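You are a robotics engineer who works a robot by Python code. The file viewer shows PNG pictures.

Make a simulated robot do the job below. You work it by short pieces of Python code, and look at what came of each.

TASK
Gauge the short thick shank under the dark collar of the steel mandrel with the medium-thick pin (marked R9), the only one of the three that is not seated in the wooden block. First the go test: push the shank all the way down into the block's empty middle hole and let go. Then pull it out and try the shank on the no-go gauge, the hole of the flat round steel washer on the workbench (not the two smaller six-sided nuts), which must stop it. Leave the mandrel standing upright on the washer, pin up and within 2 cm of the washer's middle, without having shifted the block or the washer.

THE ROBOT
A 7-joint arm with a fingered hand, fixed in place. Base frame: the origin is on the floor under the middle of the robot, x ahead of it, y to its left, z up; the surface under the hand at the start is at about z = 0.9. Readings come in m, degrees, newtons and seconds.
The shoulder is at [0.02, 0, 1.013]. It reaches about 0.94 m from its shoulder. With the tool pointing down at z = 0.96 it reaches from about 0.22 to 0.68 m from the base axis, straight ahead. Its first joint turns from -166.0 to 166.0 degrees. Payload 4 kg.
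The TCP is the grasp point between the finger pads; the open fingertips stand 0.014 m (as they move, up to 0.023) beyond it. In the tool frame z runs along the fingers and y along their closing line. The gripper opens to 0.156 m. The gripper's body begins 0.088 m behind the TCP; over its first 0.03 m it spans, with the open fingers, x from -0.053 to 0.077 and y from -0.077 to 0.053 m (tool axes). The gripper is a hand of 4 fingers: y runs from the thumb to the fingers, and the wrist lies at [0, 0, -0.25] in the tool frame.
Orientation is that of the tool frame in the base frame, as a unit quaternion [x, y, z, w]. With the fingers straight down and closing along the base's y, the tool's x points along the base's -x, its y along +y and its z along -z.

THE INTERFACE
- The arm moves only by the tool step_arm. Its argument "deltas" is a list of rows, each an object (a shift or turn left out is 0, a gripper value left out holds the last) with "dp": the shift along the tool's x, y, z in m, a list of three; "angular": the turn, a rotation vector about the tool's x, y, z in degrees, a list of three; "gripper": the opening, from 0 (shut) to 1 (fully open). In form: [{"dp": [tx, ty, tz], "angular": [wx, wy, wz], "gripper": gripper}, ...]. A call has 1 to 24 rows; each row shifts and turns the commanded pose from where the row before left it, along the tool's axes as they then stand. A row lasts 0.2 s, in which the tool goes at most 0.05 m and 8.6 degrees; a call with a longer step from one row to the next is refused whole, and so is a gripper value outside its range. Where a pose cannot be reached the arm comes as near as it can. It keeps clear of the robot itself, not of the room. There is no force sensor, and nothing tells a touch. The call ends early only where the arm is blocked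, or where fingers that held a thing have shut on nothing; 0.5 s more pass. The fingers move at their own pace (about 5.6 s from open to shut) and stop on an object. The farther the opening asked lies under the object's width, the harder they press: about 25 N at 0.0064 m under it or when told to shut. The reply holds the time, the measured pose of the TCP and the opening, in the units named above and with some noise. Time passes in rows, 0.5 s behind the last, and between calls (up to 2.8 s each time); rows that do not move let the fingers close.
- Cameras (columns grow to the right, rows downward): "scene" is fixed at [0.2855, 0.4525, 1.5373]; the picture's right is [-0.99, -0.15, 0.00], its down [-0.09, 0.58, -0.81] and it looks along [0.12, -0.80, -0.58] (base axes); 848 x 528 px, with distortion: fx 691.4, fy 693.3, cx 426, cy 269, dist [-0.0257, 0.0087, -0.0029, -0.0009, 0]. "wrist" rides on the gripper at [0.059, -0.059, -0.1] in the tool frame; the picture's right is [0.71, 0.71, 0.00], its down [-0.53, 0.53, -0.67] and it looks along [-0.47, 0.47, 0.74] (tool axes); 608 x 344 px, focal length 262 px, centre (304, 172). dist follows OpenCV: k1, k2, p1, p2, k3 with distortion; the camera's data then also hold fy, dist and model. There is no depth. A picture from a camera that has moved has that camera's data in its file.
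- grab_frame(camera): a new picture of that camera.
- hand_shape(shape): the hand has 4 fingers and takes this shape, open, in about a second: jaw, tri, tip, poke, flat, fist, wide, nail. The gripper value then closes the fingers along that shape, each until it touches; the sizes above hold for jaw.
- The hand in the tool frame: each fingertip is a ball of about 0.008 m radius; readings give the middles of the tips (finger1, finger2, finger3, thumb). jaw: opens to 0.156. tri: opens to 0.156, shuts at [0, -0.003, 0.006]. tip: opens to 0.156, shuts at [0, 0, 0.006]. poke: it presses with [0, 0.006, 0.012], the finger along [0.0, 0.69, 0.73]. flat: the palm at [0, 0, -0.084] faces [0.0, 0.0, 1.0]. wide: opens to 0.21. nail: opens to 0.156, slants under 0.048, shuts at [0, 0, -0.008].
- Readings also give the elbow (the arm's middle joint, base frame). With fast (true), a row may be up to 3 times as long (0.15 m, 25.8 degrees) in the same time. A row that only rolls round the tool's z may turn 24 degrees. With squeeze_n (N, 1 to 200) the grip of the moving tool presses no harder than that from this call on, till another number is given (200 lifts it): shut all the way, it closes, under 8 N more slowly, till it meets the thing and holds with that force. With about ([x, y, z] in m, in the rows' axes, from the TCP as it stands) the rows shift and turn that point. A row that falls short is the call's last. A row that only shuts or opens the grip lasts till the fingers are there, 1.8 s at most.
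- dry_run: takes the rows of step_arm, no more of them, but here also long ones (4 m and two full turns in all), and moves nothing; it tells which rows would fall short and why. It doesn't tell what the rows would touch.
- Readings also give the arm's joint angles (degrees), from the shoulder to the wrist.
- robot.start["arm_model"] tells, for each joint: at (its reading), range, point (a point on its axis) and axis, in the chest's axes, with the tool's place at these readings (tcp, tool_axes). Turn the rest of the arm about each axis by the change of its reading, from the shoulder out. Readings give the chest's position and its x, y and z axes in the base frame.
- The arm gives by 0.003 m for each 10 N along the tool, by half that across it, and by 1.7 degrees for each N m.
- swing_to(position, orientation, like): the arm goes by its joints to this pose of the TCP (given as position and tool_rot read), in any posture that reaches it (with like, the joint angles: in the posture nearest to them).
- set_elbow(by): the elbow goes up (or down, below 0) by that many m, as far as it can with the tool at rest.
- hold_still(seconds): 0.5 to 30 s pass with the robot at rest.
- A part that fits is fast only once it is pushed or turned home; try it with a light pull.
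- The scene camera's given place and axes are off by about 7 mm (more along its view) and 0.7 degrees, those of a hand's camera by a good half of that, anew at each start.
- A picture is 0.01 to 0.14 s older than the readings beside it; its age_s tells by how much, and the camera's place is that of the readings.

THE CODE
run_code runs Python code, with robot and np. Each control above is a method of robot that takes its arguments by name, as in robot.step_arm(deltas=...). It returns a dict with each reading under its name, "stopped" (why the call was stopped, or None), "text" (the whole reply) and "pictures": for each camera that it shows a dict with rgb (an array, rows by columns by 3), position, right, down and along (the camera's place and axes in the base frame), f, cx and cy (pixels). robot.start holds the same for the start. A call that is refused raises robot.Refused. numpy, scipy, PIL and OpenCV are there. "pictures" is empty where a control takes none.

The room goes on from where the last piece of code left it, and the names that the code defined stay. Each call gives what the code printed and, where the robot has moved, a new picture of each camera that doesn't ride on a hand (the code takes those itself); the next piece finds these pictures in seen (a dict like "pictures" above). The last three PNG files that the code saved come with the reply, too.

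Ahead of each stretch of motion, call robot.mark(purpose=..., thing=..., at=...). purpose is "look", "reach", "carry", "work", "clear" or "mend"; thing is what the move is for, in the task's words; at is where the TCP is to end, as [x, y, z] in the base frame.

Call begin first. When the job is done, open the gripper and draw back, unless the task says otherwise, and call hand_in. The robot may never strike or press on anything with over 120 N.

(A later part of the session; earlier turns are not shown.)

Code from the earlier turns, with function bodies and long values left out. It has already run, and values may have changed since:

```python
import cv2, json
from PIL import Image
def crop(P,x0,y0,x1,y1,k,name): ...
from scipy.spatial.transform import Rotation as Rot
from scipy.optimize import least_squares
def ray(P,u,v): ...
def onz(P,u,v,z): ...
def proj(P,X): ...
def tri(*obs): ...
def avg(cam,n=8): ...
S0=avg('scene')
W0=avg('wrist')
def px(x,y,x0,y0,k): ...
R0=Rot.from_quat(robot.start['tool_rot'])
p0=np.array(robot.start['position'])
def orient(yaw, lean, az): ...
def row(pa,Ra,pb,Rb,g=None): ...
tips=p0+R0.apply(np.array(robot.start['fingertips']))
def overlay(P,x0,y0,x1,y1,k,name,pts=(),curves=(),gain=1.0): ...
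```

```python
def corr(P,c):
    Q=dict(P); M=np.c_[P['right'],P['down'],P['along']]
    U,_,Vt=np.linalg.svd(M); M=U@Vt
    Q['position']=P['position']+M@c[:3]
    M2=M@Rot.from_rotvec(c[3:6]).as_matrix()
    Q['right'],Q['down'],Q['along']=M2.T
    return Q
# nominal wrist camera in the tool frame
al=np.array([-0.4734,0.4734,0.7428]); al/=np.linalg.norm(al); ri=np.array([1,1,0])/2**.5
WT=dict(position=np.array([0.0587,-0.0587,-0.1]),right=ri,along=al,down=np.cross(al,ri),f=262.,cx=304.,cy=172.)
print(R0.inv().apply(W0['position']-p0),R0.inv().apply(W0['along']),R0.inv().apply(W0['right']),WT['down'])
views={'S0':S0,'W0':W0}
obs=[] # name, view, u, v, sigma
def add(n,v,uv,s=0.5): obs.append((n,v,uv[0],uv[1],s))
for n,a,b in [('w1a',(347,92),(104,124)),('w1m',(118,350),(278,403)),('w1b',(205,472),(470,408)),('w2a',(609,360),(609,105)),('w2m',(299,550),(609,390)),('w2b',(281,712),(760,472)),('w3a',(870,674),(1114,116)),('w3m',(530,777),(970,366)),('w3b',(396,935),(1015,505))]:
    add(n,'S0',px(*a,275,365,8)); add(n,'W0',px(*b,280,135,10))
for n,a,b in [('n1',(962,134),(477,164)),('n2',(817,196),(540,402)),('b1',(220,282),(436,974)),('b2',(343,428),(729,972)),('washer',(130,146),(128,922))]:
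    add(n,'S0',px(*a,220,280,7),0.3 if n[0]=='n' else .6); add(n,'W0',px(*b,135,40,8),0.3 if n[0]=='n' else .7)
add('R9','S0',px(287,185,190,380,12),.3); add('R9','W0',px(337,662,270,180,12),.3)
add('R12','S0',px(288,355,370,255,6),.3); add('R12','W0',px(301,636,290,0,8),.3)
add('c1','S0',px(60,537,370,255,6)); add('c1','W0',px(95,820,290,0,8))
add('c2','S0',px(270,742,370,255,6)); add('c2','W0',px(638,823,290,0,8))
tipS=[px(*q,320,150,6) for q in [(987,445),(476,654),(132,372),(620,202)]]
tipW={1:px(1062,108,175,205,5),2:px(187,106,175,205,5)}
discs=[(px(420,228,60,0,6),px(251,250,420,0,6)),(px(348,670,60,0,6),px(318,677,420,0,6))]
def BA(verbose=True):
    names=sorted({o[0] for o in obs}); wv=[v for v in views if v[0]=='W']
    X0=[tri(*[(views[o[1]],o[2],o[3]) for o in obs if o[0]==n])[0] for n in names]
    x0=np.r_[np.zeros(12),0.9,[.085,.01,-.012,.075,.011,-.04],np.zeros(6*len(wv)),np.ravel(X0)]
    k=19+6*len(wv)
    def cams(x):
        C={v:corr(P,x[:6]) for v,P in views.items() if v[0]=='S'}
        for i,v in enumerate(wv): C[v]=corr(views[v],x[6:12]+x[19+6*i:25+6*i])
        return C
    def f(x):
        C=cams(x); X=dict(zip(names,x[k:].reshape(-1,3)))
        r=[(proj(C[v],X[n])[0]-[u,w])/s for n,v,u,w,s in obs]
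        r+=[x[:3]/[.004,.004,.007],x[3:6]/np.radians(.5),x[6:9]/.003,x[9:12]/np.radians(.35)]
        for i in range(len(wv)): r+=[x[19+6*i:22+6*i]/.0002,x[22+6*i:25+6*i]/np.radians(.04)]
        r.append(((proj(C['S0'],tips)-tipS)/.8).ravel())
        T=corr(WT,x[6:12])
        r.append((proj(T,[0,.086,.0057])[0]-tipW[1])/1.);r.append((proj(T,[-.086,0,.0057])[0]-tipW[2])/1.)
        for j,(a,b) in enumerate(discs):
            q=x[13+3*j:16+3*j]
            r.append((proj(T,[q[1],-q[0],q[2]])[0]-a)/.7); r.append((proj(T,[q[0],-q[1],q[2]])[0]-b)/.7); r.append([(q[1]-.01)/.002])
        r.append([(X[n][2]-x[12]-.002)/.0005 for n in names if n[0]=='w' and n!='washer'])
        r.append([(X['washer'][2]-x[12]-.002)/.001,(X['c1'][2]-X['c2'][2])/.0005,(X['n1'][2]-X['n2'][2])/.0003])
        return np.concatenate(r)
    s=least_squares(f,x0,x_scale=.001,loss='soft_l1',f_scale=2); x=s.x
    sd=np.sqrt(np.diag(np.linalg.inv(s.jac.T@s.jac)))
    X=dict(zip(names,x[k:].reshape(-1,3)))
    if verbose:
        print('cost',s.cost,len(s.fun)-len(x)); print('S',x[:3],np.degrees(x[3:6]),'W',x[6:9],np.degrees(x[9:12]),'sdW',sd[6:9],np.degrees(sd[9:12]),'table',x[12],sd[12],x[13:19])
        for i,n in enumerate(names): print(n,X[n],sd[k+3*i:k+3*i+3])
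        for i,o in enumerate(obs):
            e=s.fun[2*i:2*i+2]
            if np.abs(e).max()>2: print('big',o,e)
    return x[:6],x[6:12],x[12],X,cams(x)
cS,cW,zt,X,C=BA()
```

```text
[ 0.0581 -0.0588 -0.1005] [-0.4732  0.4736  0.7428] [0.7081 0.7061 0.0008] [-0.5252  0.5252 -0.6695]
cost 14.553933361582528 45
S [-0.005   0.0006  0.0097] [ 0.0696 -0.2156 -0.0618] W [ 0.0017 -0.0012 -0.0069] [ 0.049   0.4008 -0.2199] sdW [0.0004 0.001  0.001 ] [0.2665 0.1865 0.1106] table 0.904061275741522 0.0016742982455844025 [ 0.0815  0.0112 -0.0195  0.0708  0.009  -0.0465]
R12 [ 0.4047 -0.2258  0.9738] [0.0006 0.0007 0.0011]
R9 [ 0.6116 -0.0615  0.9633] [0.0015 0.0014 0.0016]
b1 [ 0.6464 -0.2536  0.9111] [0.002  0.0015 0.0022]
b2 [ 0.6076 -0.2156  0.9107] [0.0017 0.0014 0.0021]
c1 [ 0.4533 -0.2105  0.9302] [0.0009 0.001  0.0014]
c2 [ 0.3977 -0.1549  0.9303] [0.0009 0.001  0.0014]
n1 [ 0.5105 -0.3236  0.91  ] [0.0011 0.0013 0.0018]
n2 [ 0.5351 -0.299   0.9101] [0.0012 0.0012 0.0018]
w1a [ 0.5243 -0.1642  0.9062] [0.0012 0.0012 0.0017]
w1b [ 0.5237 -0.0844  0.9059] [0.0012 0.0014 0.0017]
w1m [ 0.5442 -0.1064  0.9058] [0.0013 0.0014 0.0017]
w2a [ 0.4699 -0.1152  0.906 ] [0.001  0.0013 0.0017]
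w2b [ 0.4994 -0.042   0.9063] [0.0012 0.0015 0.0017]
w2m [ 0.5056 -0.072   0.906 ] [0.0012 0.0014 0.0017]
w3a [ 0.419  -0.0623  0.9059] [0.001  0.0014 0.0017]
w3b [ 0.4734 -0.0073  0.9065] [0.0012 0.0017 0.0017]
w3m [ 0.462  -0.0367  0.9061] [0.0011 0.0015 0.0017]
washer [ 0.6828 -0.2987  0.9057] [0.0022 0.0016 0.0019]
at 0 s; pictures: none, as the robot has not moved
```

```python
from scipy.ndimage import map_coordinates, gaussian_filter
def circ(c,r,a,n=(0,0,1)):
    n=np.array(n,float); n/=np.linalg.norm(n); e1=np.array([1,0,0])-n*n[0]; e1/=np.linalg.norm(e1); e2=np.cross(n,e1)
    a=np.radians(np.array(a,float)); return np.array(c)+r*(np.outer(np.cos(a),e1)+np.outer(np.sin(a),e2))
def edges(P,c,r,angs,sign,rng=2.5,n=(0,0,1),ch=(1/3,1/3,1/3)):
    g=P['fl']@np.array(ch); q=proj(P,circ(c,r,angs,n)); t=proj(P,circ(c,r,np.array(angs)+.5,n))-q; t/=np.linalg.norm(t,axis=1)[:,None]
    N=np.c_[t[:,1],-t[:,0]]; N*=np.sign(((q-proj(P,c))*N).sum(1))[:,None]
    s=np.arange(-rng,rng+.01,.1); out=[]
    for a,b in zip(q,N):
        p=a+np.outer(s,b)
        d=sign*(map_coordinates(g,(p+.6*b)[:,::-1].T,order=3,mode='nearest')-map_coordinates(g,(p-.6*b)[:,::-1].T,order=3,mode='nearest'))
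        i=d.argmax()
        if 0<i<len(s)-1 and d[i]>3: out.append(p[i])
    return np.array(out)
def fitc(P,c,r,angs,sign,rng=2.5,it=3,fixr=False,**kw):
    c=np.array(c,float)
    for _ in range(it):
        E=edges(P,c,r,angs,sign,rng,**kw); Q=np.array([onz(P,*e,c[2]) for e in E])
        s=least_squares(lambda x:np.hypot(Q[:,0]-x[0],Q[:,1]-x[1])-(r if fixr else x[2]),[c[0],c[1],r],loss='cauchy',f_scale=.0003,x_scale=.001)
        c[:2]=s.x[:2]; r=r if fixr else s.x[2]
    return c,r,E,np.median(np.abs(s.fun))
Sc=C['S0']; A=np.arange(0,360,8)
hole=fitc(Sc,onz(Sc,469.2,323.3,.9303),.016,A,1); print('hole',hole[0],hole[1],hole[3])
pin=fitc(Sc,X['R9'],.009,A,-1); print('pin',pin[0],pin[1],pin[3])
p12=fitc(Sc,X['R12'],.012,A,-1); print('pin12',p12[0],p12[1],p12[3])
cc,e=tri((Sc,*px(453,495,190,380,12)),(C['W0'],*px(412,418,270,180,12))); print(cc,e)
col=fitc(Sc,cc,.028,A,1); print('collar',col[0],col[1],col[3], 'off',pin[0]-col[0])
c12,e=tri((Sc,*px(331,522,370,255,6)),(C['W0'],*px(400,510,290,0,8))); print(c12,e,X['R12']-c12)
wa=fitc(Sc,X['washer'],.012,A,-1,ch=(0,0,1)); print('washer',wa[0],wa[1])
print('R6',onz(Sc,*px(830,123,370,255,6),X['R12'][2]),onz(Sc,*px(846,268,370,255,6),c12[2]))
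print('bowl',[onz(Sc,u,v,.94) for u,v in [(214,255),(163,292),(112,270),(200,277),(163,235)]])
print('jug',[onz(Sc,u,v,.904) for u,v in [(297,262),(297,243)]])
print('vise',tri((Sc,162,487),(C['W0'],*px(690,450,0,0,2))))
overlay(Sc,190,380,270,460,12,'a.png',curves=[proj(Sc,circ(col[0],col[1],A)),proj(Sc,circ(pin[0],pin[1],A)),proj(Sc,circ([*pin[0][:2],cc[2]],pin[1],A)),proj(Sc,circ([*col[0][:2],zt],.015,A))],gain=1.6)
overlay(Sc,445,305,495,345,20,'b.png',curves=[proj(Sc,circ(hole[0],hole[1],A)),proj(Sc,circ(hole[0]-[0,0,.015],hole[1],A))],gain=1.6)
```

```text
hole [ 0.342  -0.2685  0.9303] 0.016838217057632304 1.321699612136934e-05
pin [ 0.6124 -0.0624  0.9633] 0.008078539829841505 0.00017898441169021846
pin12 [ 0.4051 -0.2267  0.9738] 0.010997600027018073 0.0002418552900462015
[ 0.6005 -0.0583  0.9259] [0.0003046293707135655, 0.00030462937071357464]
collar [ 0.6003 -0.0585  0.9259] 0.02846343999498304 0.0006006551275046131 off [ 0.0121 -0.0039  0.0373]
[ 0.3936 -0.216   0.9368] [0.0005775480383888568, 0.0005775480383888742] [ 0.0111 -0.0098  0.037 ]
washer [ 0.6834 -0.2993  0.9057] 0.011747437471711305
R6 [ 0.2958 -0.3262  0.9738] [ 0.2893 -0.3209  0.9368]
bowl [array([ 0.7388, -0.3585,  0.94  ]), array([ 0.7737, -0.2602,  0.94  ]), array([ 0.8724, -0.2986,  0.94  ]), array([ 0.7367, -0.3019,  0.94  ]), array([ 0.8409, -0.3993,  0.94  ])]
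jug [array([ 0.6281, -0.4086,  0.904 ]), array([ 0.6444, -0.4611,  0.904 ])]
vise (array([0.6114, 0.0426, 0.9128]), [0.026299855671075508, 0.026299855671075446])
at 0 s; pictures: a.png, b.png
```

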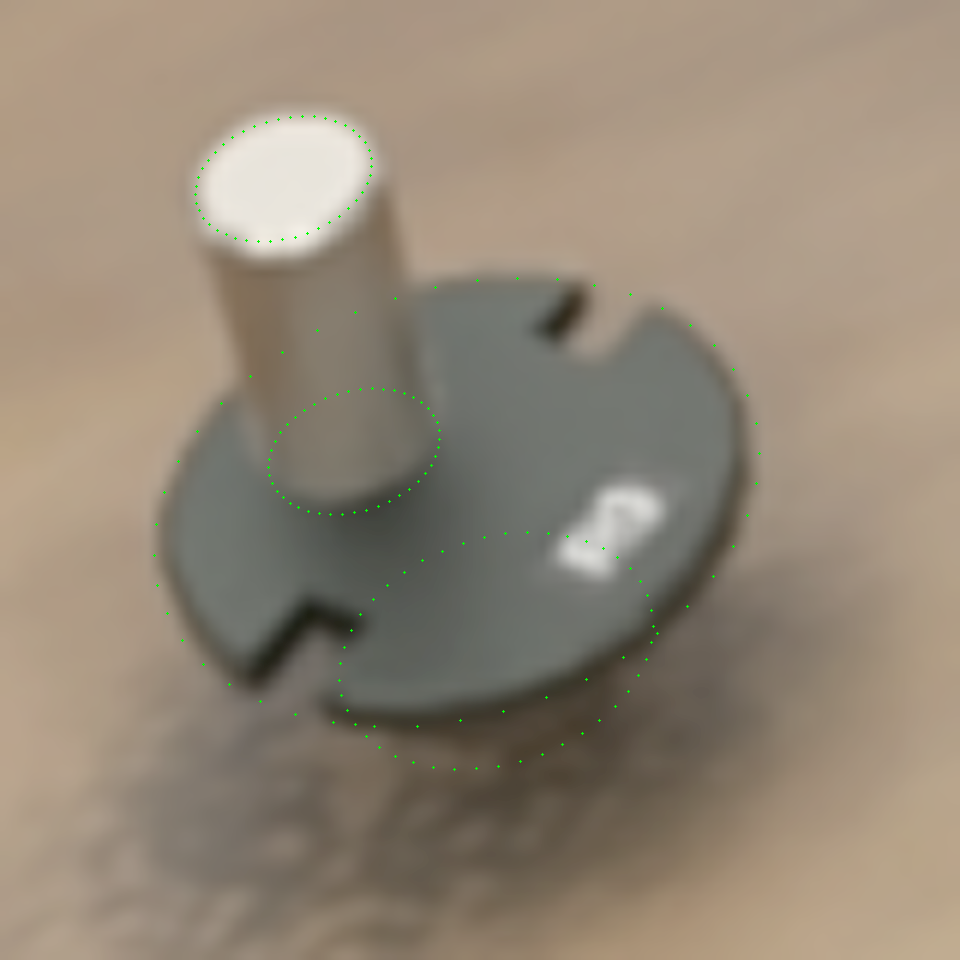

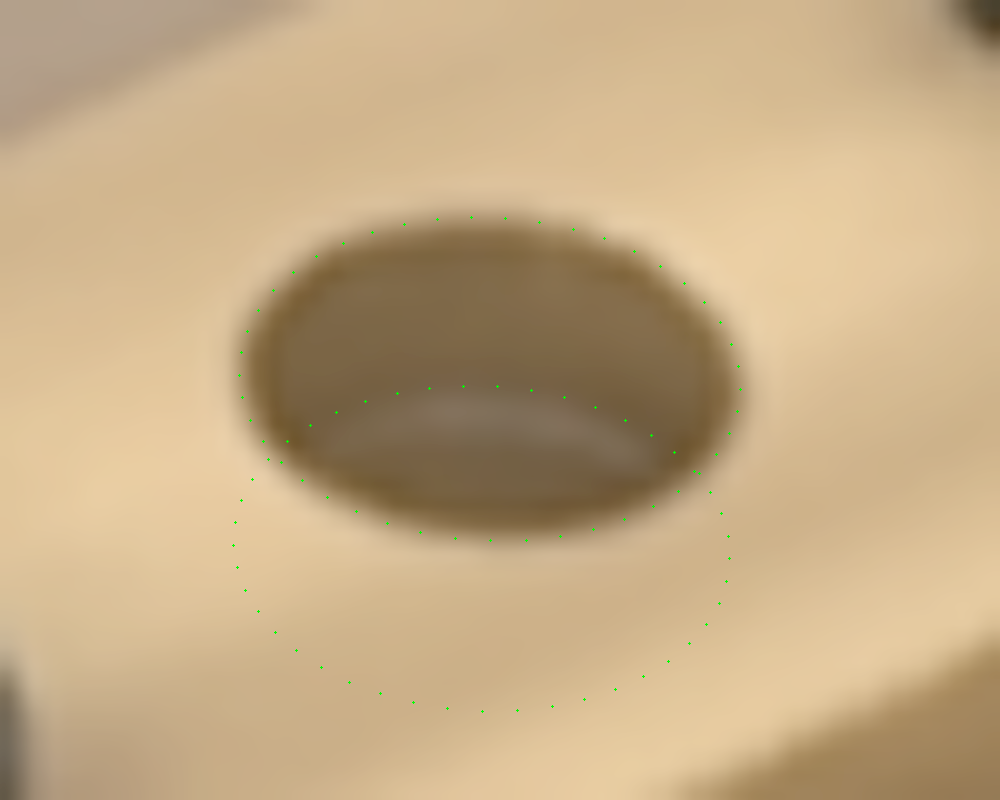

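```python
overlay(Sc,70,470,250,528,6,'a.png',gain=1.3)
overlay(W0,325,210,425,300,9,'b.png',gain=1.3)
Wc=C['W0']
for z in (.915,.95,.975,1.0,1.02):
    print(z,'S',[onz(Sc,u,v,z)[:2] for u,v in [(163,486),(82,522),(220,494)]],'W',[onz(Wc,u,v,z)[:2] for u,v in [(344,224),(343,243),(345,267),(342,284)]])
print('bolt heads',onz(Sc,285,304,.912),onz(Sc,299.5,320.5,.912))
for lean in (18,20,22):
  for az in (-5,-24,-40):
    r=robot.dry_run(deltas=[row(p0,R0,[.677,-.309,.985],orient(az,lean,az))]); print(lean,az,r['text'][:100])
print(robot.dry_run(deltas=[row(p0,R0,[.612,-.064,.957],orient(70,20,70))])['text'])
```

```text
0.915 S [array([0.6397, 0.0309]), array([0.7017, 0.0855]), array([0.5754, 0.031 ])] W [array([0.5765, 0.0236]), array([0.6173, 0.0713]), array([0.6751, 0.15  ]), array([0.7331, 0.2107])]
0.95 S [array([0.62  , 0.0544]), array([0.6784, 0.106 ]), array([0.5593, 0.0546])] W [array([ 0.5499, -0.0159]), array([0.5859, 0.0262]), array([0.6368, 0.0955]), array([0.688 , 0.1491])]
0.975 S [array([0.6058, 0.0713]), array([0.6618, 0.1206]), array([0.5478, 0.0714])] W [array([ 0.5309, -0.0441]), array([ 0.5635, -0.0061]), array([0.6095, 0.0566]), array([0.6558, 0.1051])]
1.0 S [array([0.5917, 0.0881]), array([0.6451, 0.1352]), array([0.5363, 0.0882])] W [array([ 0.5119, -0.0724]), array([ 0.541 , -0.0384]), array([0.5822, 0.0177]), array([0.6236, 0.0611])]
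1.02 S [array([0.5804, 0.1016]), array([0.6318, 0.1469]), array([0.5271, 0.1017])] W [array([ 0.4967, -0.095 ]), array([ 0.5231, -0.0642]), array([ 0.5604, -0.0134]), array([0.5978, 0.0259])]
bolt heads [ 0.6095 -0.2937  0.912 ] [ 0.5779 -0.2612  0.912 ]
18 -5 every row is in reach
fingertips at the last pose, as now bent (base frame): [[0.598, -0.301, 0.953]
18 -24 every row is in reach
fingertips at the last pose, as now bent (base frame): [[0.604, -0.276, 0.953]
18 -40 every row is in reach
fingertips at the last pose, as now bent (base frame): [[0.616, -0.257, 0.953]
20 -5 every row is in reach
fingertips at the last pose, as now bent (base frame): [[0.599, -0.301, 0.95],
20 -24 every row is in reach
fingertips at the last pose, as now bent (base frame): [[0.605, -0.276, 0.95],
20 -40 every row is in reach
fingertips at the last pose, as now bent (base frame): [[0.617, -0.258, 0.95],
22 -5 every row is in reach
fingertips at the last pose, as now bent (base frame): [[0.6, -0.302, 0.948], 
22 -24 every row is in reach
fingertips at the last pose, as now bent (base frame): [[0.607, -0.277, 0.948]
22 -40 every row is in reach
fingertips at the last pose, as now bent (base frame): [[0.618, -0.258, 0.948]
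every row is in reach
fingertips at the last pose, as now bent (base frame): [[0.585, -0.137, 0.922], [0.532, -0.032, 0.952], [0.64, 0.015, 0.981], [0.694, -0.091, 0.952]]
at 0 s; pictures: scene, a.png, b.png
```

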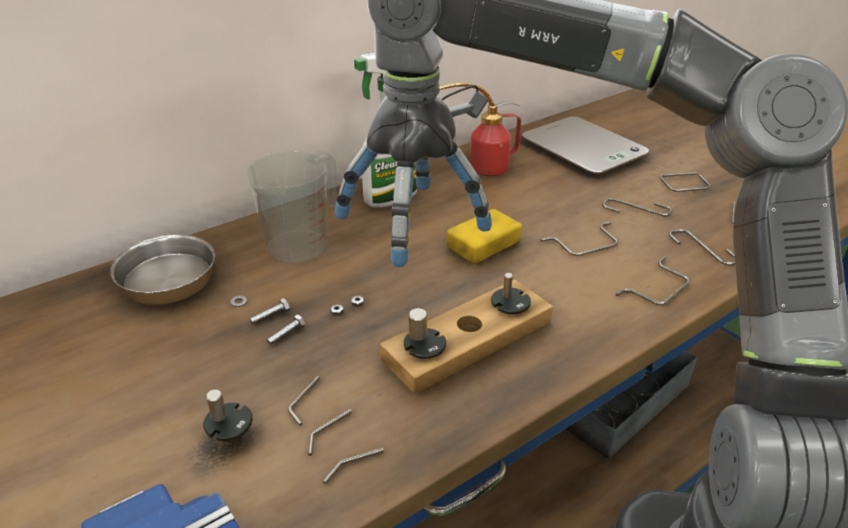

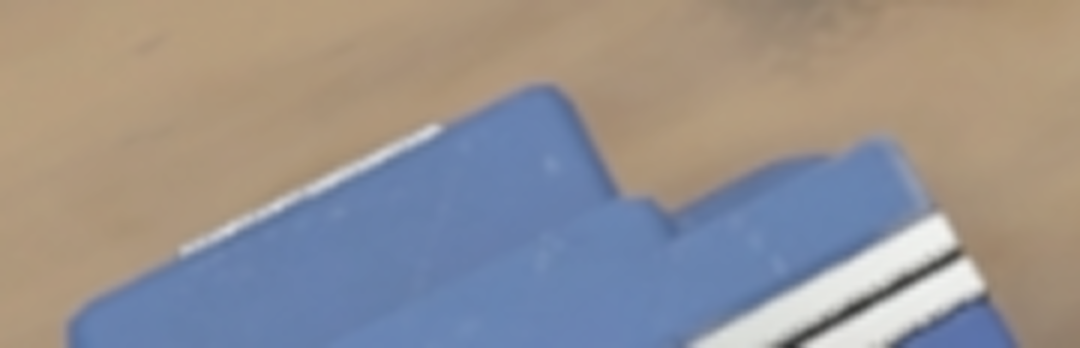

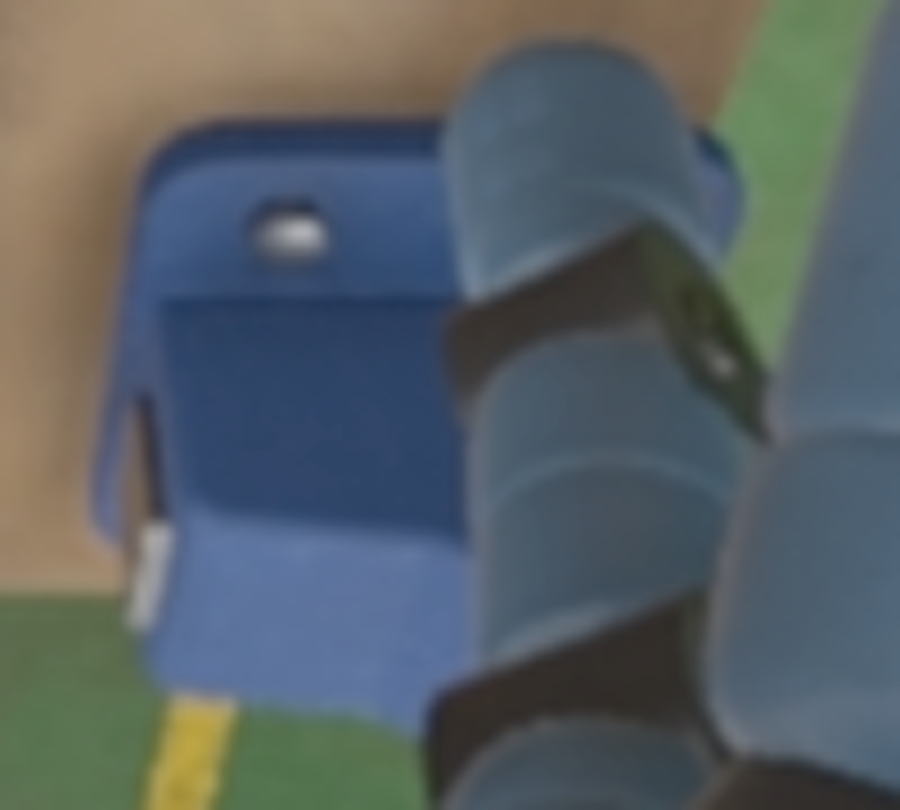

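```python
from scipy.spatial.transform import Slerp
cmd={'p':p0.copy(),'R':R0,'g':1.0}
last=robot.start
def show(r):
    print({k:r.get(k) for k in('time','stopped','position','tool_rot','width','fingertips','joint angles')})
    print('err mm',1000*(np.array(r['position'])-cmd['p']),'deg',np.degrees((Rot.from_quat(r['tool_rot'])*cmd['R'].inv()).as_rotvec()))
def plan(poses):
    rows=[];p,R=cmd['p'],cmd['R']
    for q,Q,g in poses: rows.append(row(p,R,q,Q,g)); p,R=np.array(q),Q
    return rows
def go(poses):
    global last
    r=robot.step_arm(deltas=plan(poses)); last=r
    cmd['p'],cmd['R']=np.array(poses[-1][0]),poses[-1][1]
    for _,_,g in poses:
        if g is not None: cmd['g']=g
    show(r); return r
def path(ctrl,Rb,n,g=None,ease=True,Ra=None,pa=None,ga=None):
    from math import comb
    P=np.array([cmd['p'] if pa is None else pa,*ctrl],float); m=len(P)-1
    sl=Slerp([0,1],Rot.concatenate([cmd['R'] if Ra is None else Ra,Rb])); out=[]; ga=cmd['g'] if ga is None else ga
    for i in range(1,n+1):
        t=i/n; s=min(1,.5*t+.5*(3*t*t-2*t**3)) if ease else t
        out.append((sum(comb(m,j)*s**j*(1-s)**(m-j)*P[j] for j in range(m+1)),sl(s),None if g is None else ga+(g-ga)*s))
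    return out
LEAN=20; R1=orient(70,LEAN,70)
grasp=np.array([.6116,-.0617,.9505])-R1.apply([0,0,.006])
pre=grasp-R1.apply([0,0,.075])
robot.mark(purpose='reach',thing='the R9 mandrel',at=grasp.tolist())
r=robot.hand_shape(shape='tip'); show(r)
ps=path([[.55,-.14,1.11],pre],R1,14,g=.32)
print(robot.dry_run(deltas=plan(ps))['text'])
```

```text
{'time': 0.9, 'stopped': None, 'position': [0.4146, -0.2496, 1.1065], 'tool_rot': [0.001, 1.0, 0.0, 0.0], 'width': 0.1559, 'fingertips': [[0.1126, 0.0001, -0.0099], [0.0002, 0.0859, 0.0054], [-0.1127, -0.0002, -0.0096], [-0.0001, -0.0856, 0.0055]], 'joint angles': [-91.3, -37.3, -89.6, 79.3, 142.2, -98.6, 85.2]}
err mm [0.  0.1 0. ] deg [0. 0. 0.]
every row is in reach
fingertips at the last pose, as now bent (base frame): [[0.565, -0.19, 0.998], [0.522, -0.056, 1.021], [0.637, 0.01, 1.075], [0.684, -0.114, 1.021]]
at 1 s; pictures: scene
```

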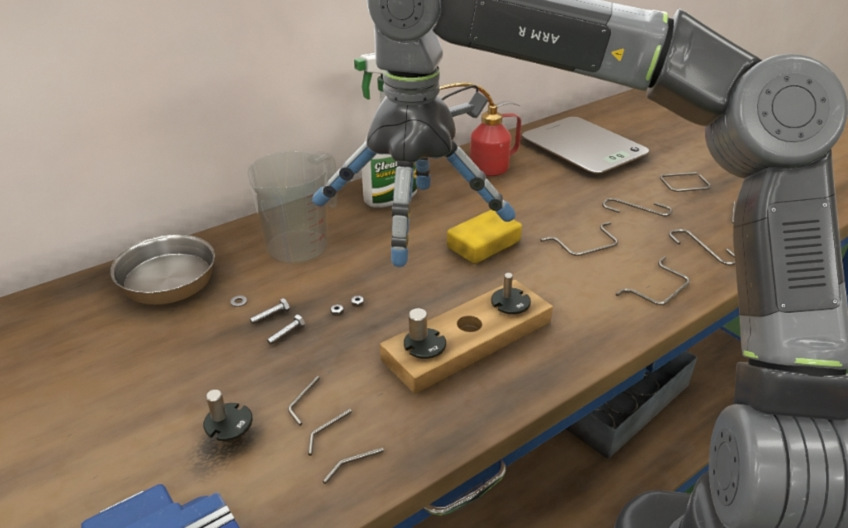

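```python
r=go(ps)
W1=avg('wrist'); S1=avg('scene'); r1=r
overlay(W1,0,0,608,344,2,'w.png',pts=proj(corr(W1,cW),np.array(list(X.values()))))
```

```text
{'time': 4.3, 'stopped': None, 'position': [0.6019, -0.0866, 1.0257], 'tool_rot': [-0.566, 0.805, 0.1, 0.144], 'width': 0.0495, 'fingertips': [[0.1109, 0.0002, -0.0076], [-0.0002, 0.0281, 0.0038], [-0.1116, 0.0002, -0.009], [0.0001, -0.0304, 0.0042]], 'joint angles': [-126.5, -62.9, -88.4, 62.9, 130.8, -92.0, 34.7]}
err mm [-0.2248  1.1329 -0.9151] deg [ 0.1516 -0.1773  0.2022]
at 4 s; pictures: scene, w.png
```

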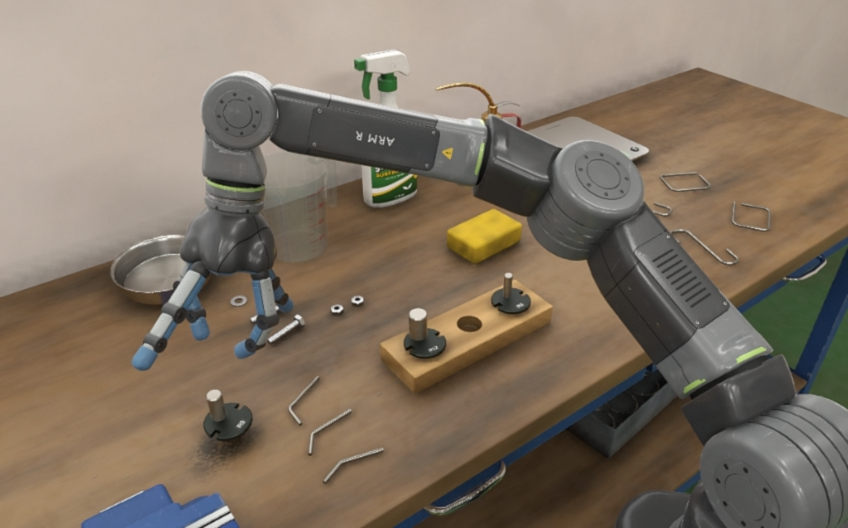

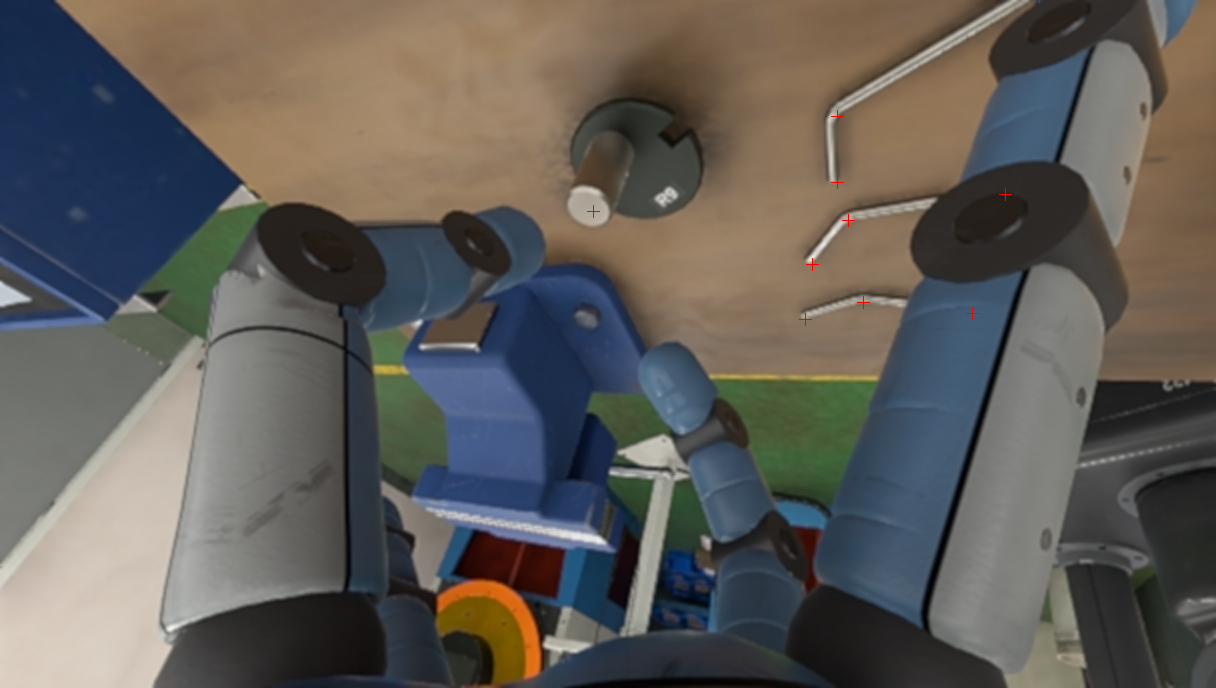

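```python
overlay(W1,270,35,365,125,10,'a.png',gain=1.6)
overlay(W1,390,40,480,170,8,'b.png')
tips1=np.array(r1['position'])+Rot.from_quat(r1['tool_rot']).apply(np.array(r1['fingertips']))
overlay(S1,120,280,310,380,6,'c.png',pts=proj(Sc,tips1))
def toolpose(P):
    M=np.c_[P['right'],P['down'],P['along']]; Mt=np.c_[WT['right'],WT['down'],WT['along']]
    R=Rot.from_matrix(M@Mt.T); return P['position']-R.apply(WT['position']),R
for P in (W0,W1):
    p,R=toolpose(P); print(p,R.as_quat())
print([robot.grab_frame(camera='wrist')['pictures']['wrist']['position'] for _ in range(4)])
```

```text
[ 0.4152 -0.2498  1.107 ] [ 0.0003  1.     -0.0003  0.0003]
[ 0.6019 -0.0857  1.0254] [-0.5655  0.8062  0.0993  0.1431]
[array([ 0.6265, -0.1897,  1.0993]), array([ 0.6265, -0.1897,  1.0993]), array([ 0.6265, -0.1897,  1.0993]), array([ 0.6265, -0.1897,  1.0993])]
at 4 s; pictures: a.png, b.png, c.png
```

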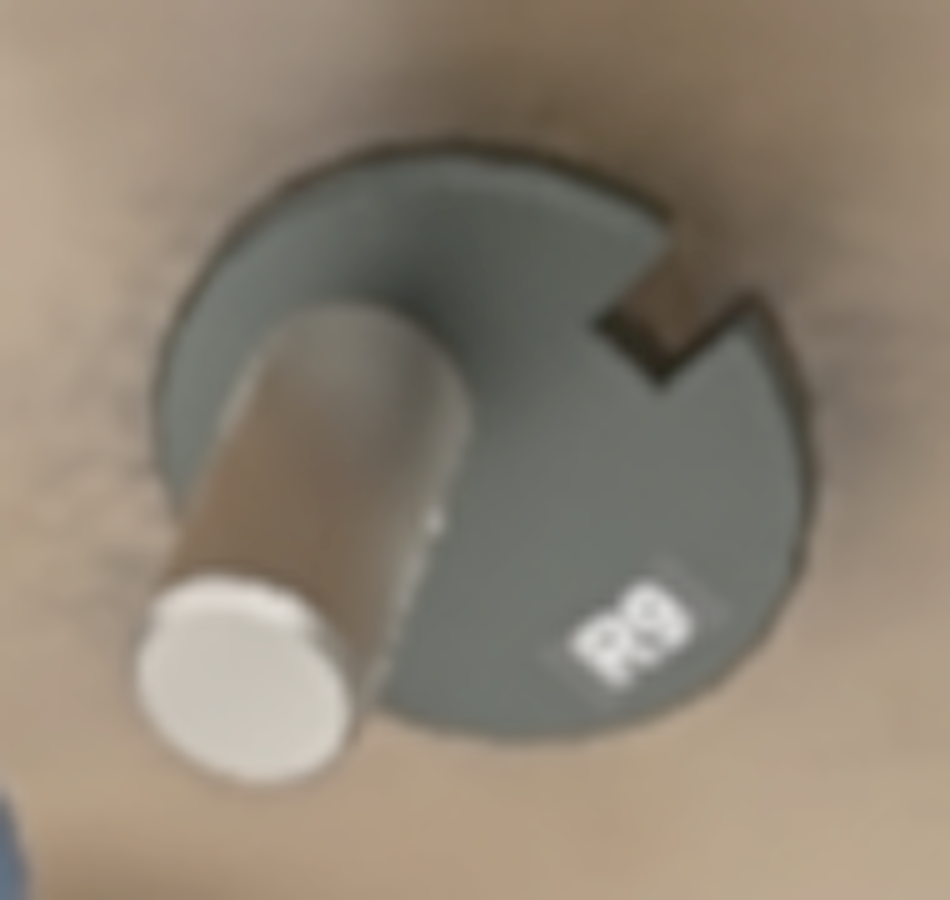

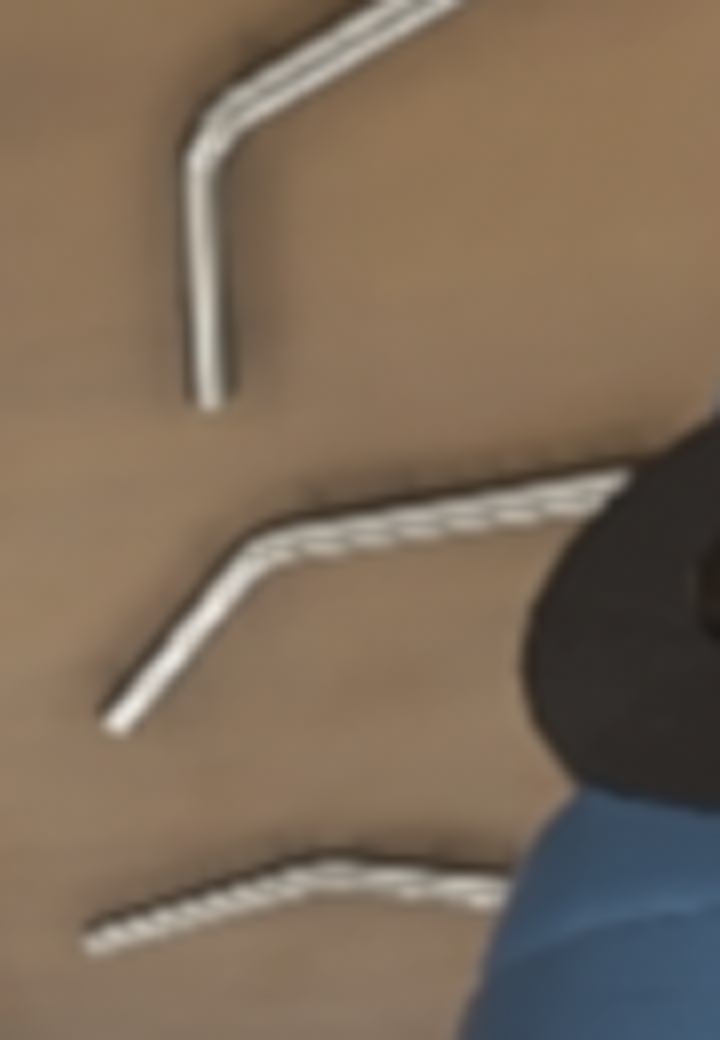

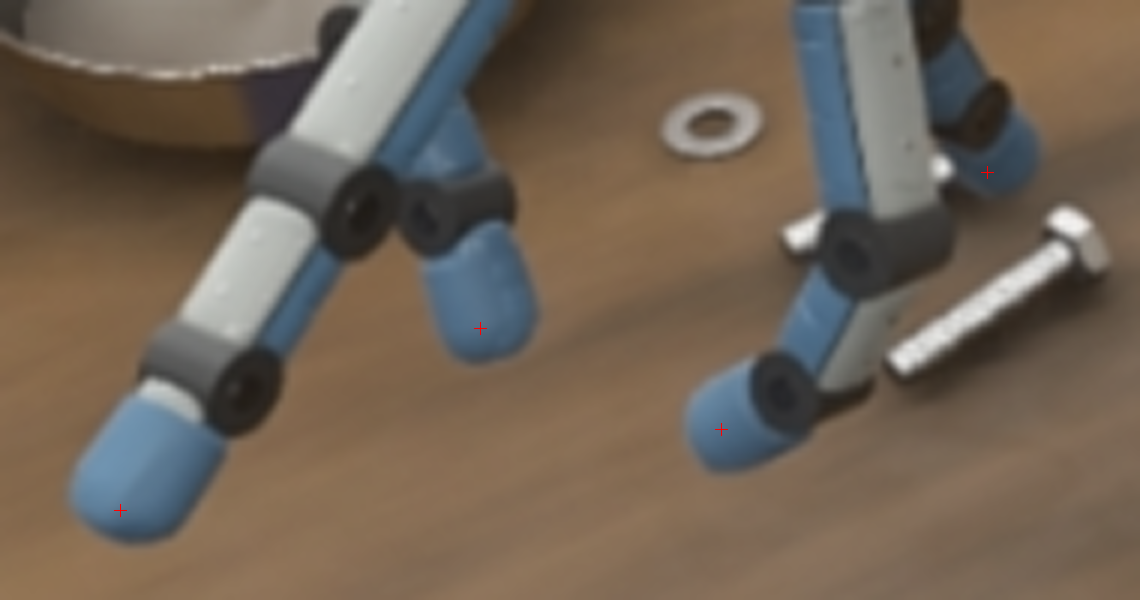

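```python
views['W1']=W1
for n,b in [('w1m',(212,137)),('w1b',(211,408)),('w2m',(262,553)),('w2b',(112,730)),('w3m',(332,873)),('w3b',(87,944))]:
    add(n,'W1',px(*b,390,40,8),.6)
add('R9','W1',px(243,692,270,35,10),.3)
obs=[o for o in obs if not(o[0]=='R9' and o[1]!='W1')]
add('R9','S0',px(285,180,190,380,12),.3); add('R9','W0',px(337,668,270,180,12),.4)
add('lab','S0',px(609,531,190,380,12),.4); add('lab','W0',px(518,394,270,180,12),.4); add('lab','W1',px(634,636,270,35,10),.5)
add('col','S0',px(450,490,190,380,12),.4); add('col','W0',px(411,420,270,180,12),.5); add('col','W1',px(482,470,270,35,10),1.)
TS=[(tips,np.array(tipS)),(tips1,np.array([px(*q,120,280,6) for q in [(993,152),(733,422),(131,486),(485,314)]]))]
def BA(verbose=True):
    names=sorted({o[0] for o in obs}); wv=[v for v in views if v[0]=='W']
    X0=[tri(*[(views[o[1]],o[2],o[3]) for o in obs if o[0]==n])[0] for n in names]
    x0=np.r_[np.zeros(12),0.9,[.085,.01,-.012,.075,.011,-.04],np.zeros(6*len(wv)),np.ravel(X0)]
    k=19+6*len(wv)
    def cams(x):
        C={v:corr(P,x[:6]) for v,P in views.items() if v[0]=='S'}
        for i,v in enumerate(wv): C[v]=corr(views[v],x[6:12]+x[19+6*i:25+6*i])
        return C
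    def f(x):
        C=cams(x); X=dict(zip(names,x[k:].reshape(-1,3)))
        r=[(proj(C[v],X[n])[0]-[u,w])/s for n,v,u,w,s in obs]
        r+=[x[:3]/[.004,.004,.007],x[3:6]/np.radians(.5),x[6:9]/[.0025,.0025,.004],x[9:12]/np.radians(.35)]
        for i in range(len(wv)): r+=[x[19+6*i:22+6*i]/.0004,x[22+6*i:25+6*i]/np.radians(.06)]
        for t,u in TS: r.append(((proj(C['S0'],t)-u)/1.3).ravel())
        T=corr(WT,x[6:12])
        r.append((proj(T,[0,.086,.0057])[0]-tipW[1])/1.5);r.append((proj(T,[-.086,0,.0057])[0]-tipW[2])/1.5)
        for j,(a,b) in enumerate(discs):
            q=x[13+3*j:16+3*j]
            r.append((proj(T,[q[1],-q[0],q[2]])[0]-a)/.7); r.append((proj(T,[q[0],-q[1],q[2]])[0]-b)/.7); r.append([(q[1]-.01)/.002])
        r.append([(X[n][2]-x[12]-.002)/.0005 for n in names if n[0]=='w' and n!='washer'])
        r.append([(X['washer'][2]-x[12]-.002)/.001,(X['c1'][2]-X['c2'][2])/.0005,(X['n1'][2]-X['n2'][2])/.0003,(X['col'][2]-X['lab'][2])/.0003])
        return np.concatenate(r)
    s=least_squares(f,x0,x_scale=.001,loss='soft_l1',f_scale=2); x=s.x
    sd=np.sqrt(np.diag(np.linalg.inv(s.jac.T@s.jac)))
    X=dict(zip(names,x[k:].reshape(-1,3)))
    if verbose:
        print('cost',s.cost,len(s.fun)-len(x)); print('S',x[:3],np.degrees(x[3:6]),'W',x[6:9],np.degrees(x[9:12]),'sdW',sd[6:9],np.degrees(sd[9:12]),'table',x[12],sd[12],x[13:19]); print(x[19:k].reshape(-1,6))
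        for i,n in enumerate(names): print(n,X[n],sd[k+3*i:k+3*i+3])
        for i,o in enumerate(obs):
            e=s.fun[2*i:2*i+2]
            if np.abs(e).max()>2: print('big',o,e)
    return x[:6],x[6:12],x[12],X,cams(x)
cS,cW,zt,X,C=BA(); Sc=C['S0']
o=X['R9']-X['col']; print(o,np.degrees(np.arctan2(o[1],o[0]))); o=X['R9']-X['lab']; print(o,np.degrees(np.arctan2(o[1],o[0])))
A=np.arange(0,360,5)
for P,b,n in ((C['W1'],(270,35,365,125,10),'a.png'),(Sc,(190,380,270,460,12),'b.png')):
    overlay(P,*b,n,curves=[proj(P,circ(X['col'],.0275,A)),proj(P,circ(X['R9'],.008,A)),proj(P,circ([*X['R9'][:2],X['col'][2]],.009,A)),proj(P,circ([*X['col'][:2],zt],.015,A))],gain=1.6)
```

```text
cost 26.892652098510823 74
S [-0.0051  0.0018  0.0035] [ 0.0773 -0.2048 -0.1906] W [ 0.0017 -0.0008 -0.0071] [ 0.1818  0.4349 -0.2263] sdW [0.0003 0.0009 0.0011] [0.1819 0.1367 0.1075] table 0.9012773966891019 0.001050292208970526 [ 0.0816  0.0111 -0.0196  0.0708  0.009  -0.0468]
[[ 0.     -0.0001 -0.      0.0004 -0.0001 -0.0004]
 [ 0.      0.0001 -0.     -0.0002  0.      0.    ]]
R12 [ 0.4046 -0.2256  0.9721] [0.0006 0.0007 0.0009]
R9 [ 0.6133 -0.06    0.9613] [0.0006 0.0007 0.0009]
b1 [ 0.6481 -0.2535  0.9082] [0.0013 0.0014 0.0017]
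b2 [ 0.609  -0.2152  0.908 ] [0.0012 0.0013 0.0016]
c1 [ 0.4535 -0.2102  0.9279] [0.0007 0.0009 0.0011]
c2 [ 0.3973 -0.1542  0.9281] [0.0007 0.0008 0.0011]
col [ 0.6017 -0.0567  0.925 ] [0.0008 0.0009 0.0011]
lab [ 0.584  -0.0524  0.9254] [0.0006 0.0007 0.0011]
n1 [ 0.5112 -0.3242  0.9075] [0.0008 0.0012 0.0013]
n2 [ 0.536  -0.2994  0.9075] [0.0009 0.0012 0.0013]
w1a [ 0.525  -0.1635  0.9034] [0.0008 0.0009 0.0011]
w1b [ 0.5241 -0.0827  0.9034] [0.0007 0.0007 0.0011]
w1m [ 0.545  -0.1052  0.9031] [0.0006 0.0008 0.0011]
w2a [ 0.4701 -0.1142  0.9033] [0.0007 0.0009 0.0011]
w2b [ 0.4999 -0.0402  0.9035] [0.0007 0.0008 0.0011]
w2m [ 0.506  -0.0707  0.9032] [0.0007 0.0007 0.0011]
w3a [ 0.4188 -0.061   0.9032] [0.0008 0.0008 0.0011]
w3b [ 0.4739 -0.0055  0.9035] [0.0007 0.0008 0.0011]
w3m [ 0.4619 -0.0358  0.9032] [0.0007 0.0008 0.0011]
washer [ 0.6849 -0.2989  0.9029] [0.0015 0.0015 0.0014]
[ 0.0116 -0.0033  0.0363] -15.717963947613923
[ 0.0293 -0.0076  0.0359] -14.567549355002292
at 4 s; pictures: a.png, b.png
```

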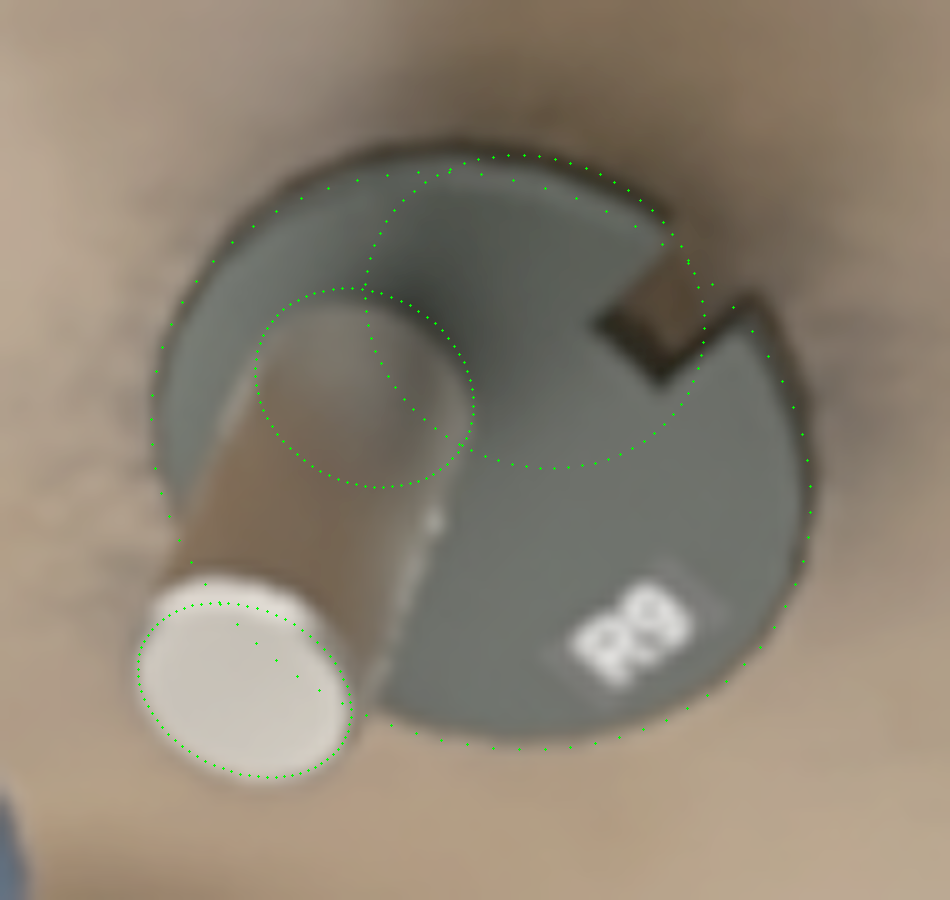

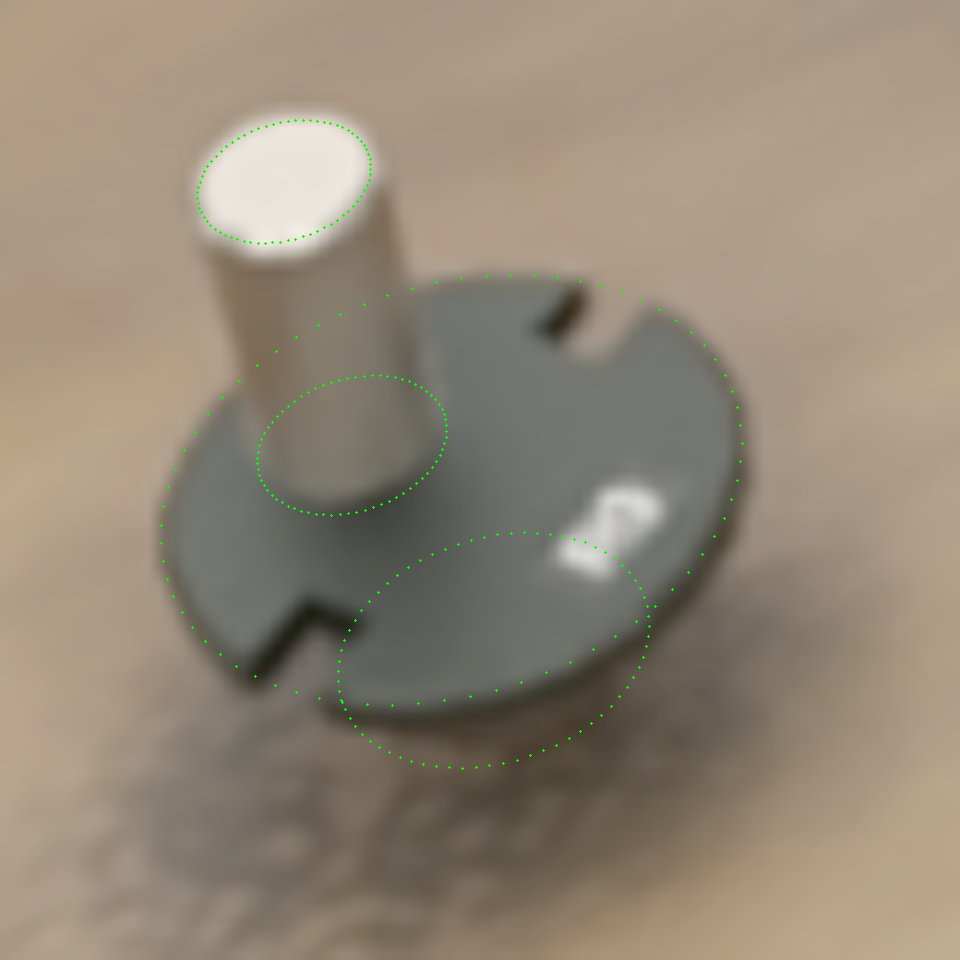

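```python
R1=orient(75,LEAN,75)
grasp=np.array([.6133,-.0602,.9495])-R1.apply([0,0,.005])
robot.mark(purpose='reach',thing='the R9 mandrel',at=grasp.tolist())
r2=go(path([grasp],R1,7,g=.21))
W2=avg('wrist'); S2=avg('scene')
P=corr(W2,cW)
overlay(W2,0,0,608,344,2,'w.png',pts=proj(P,np.array(list(X.values()))))
overlay(P,240,60,400,210,7,'a.png',curves=[proj(P,circ(X['col'],.0275,A)),proj(P,circ(X['R9'],.008,A)),proj(P,circ([*X['R9'][:2],X['col'][2]],.009,A)),proj(P,circ([*X['col'][:2],zt],.015,A))],gain=1.6)
print(toolpose(W2)[0])
```

```text
{'time': 6.3, 'stopped': None, 'position': [0.6139, -0.0607, 0.9528], 'tool_rot': [-0.599, 0.781, 0.107, 0.138], 'width': 0.0328, 'fingertips': [[0.1135, 0.0005, -0.0109], [0.0001, 0.0248, 0.007], [-0.1143, 0.0, -0.0111], [-0.0005, -0.0238, 0.0054]], 'joint angles': [-128.3, -67.8, -92.2, 67.7, 128.5, -85.6, 32.1]}
err mm [ 1.0426  1.1518 -1.3985] deg [ 0.1434  0.069  -0.0078]
[ 0.6148 -0.061   0.9533]
at 6 s; pictures: scene, w.png, a.png
```

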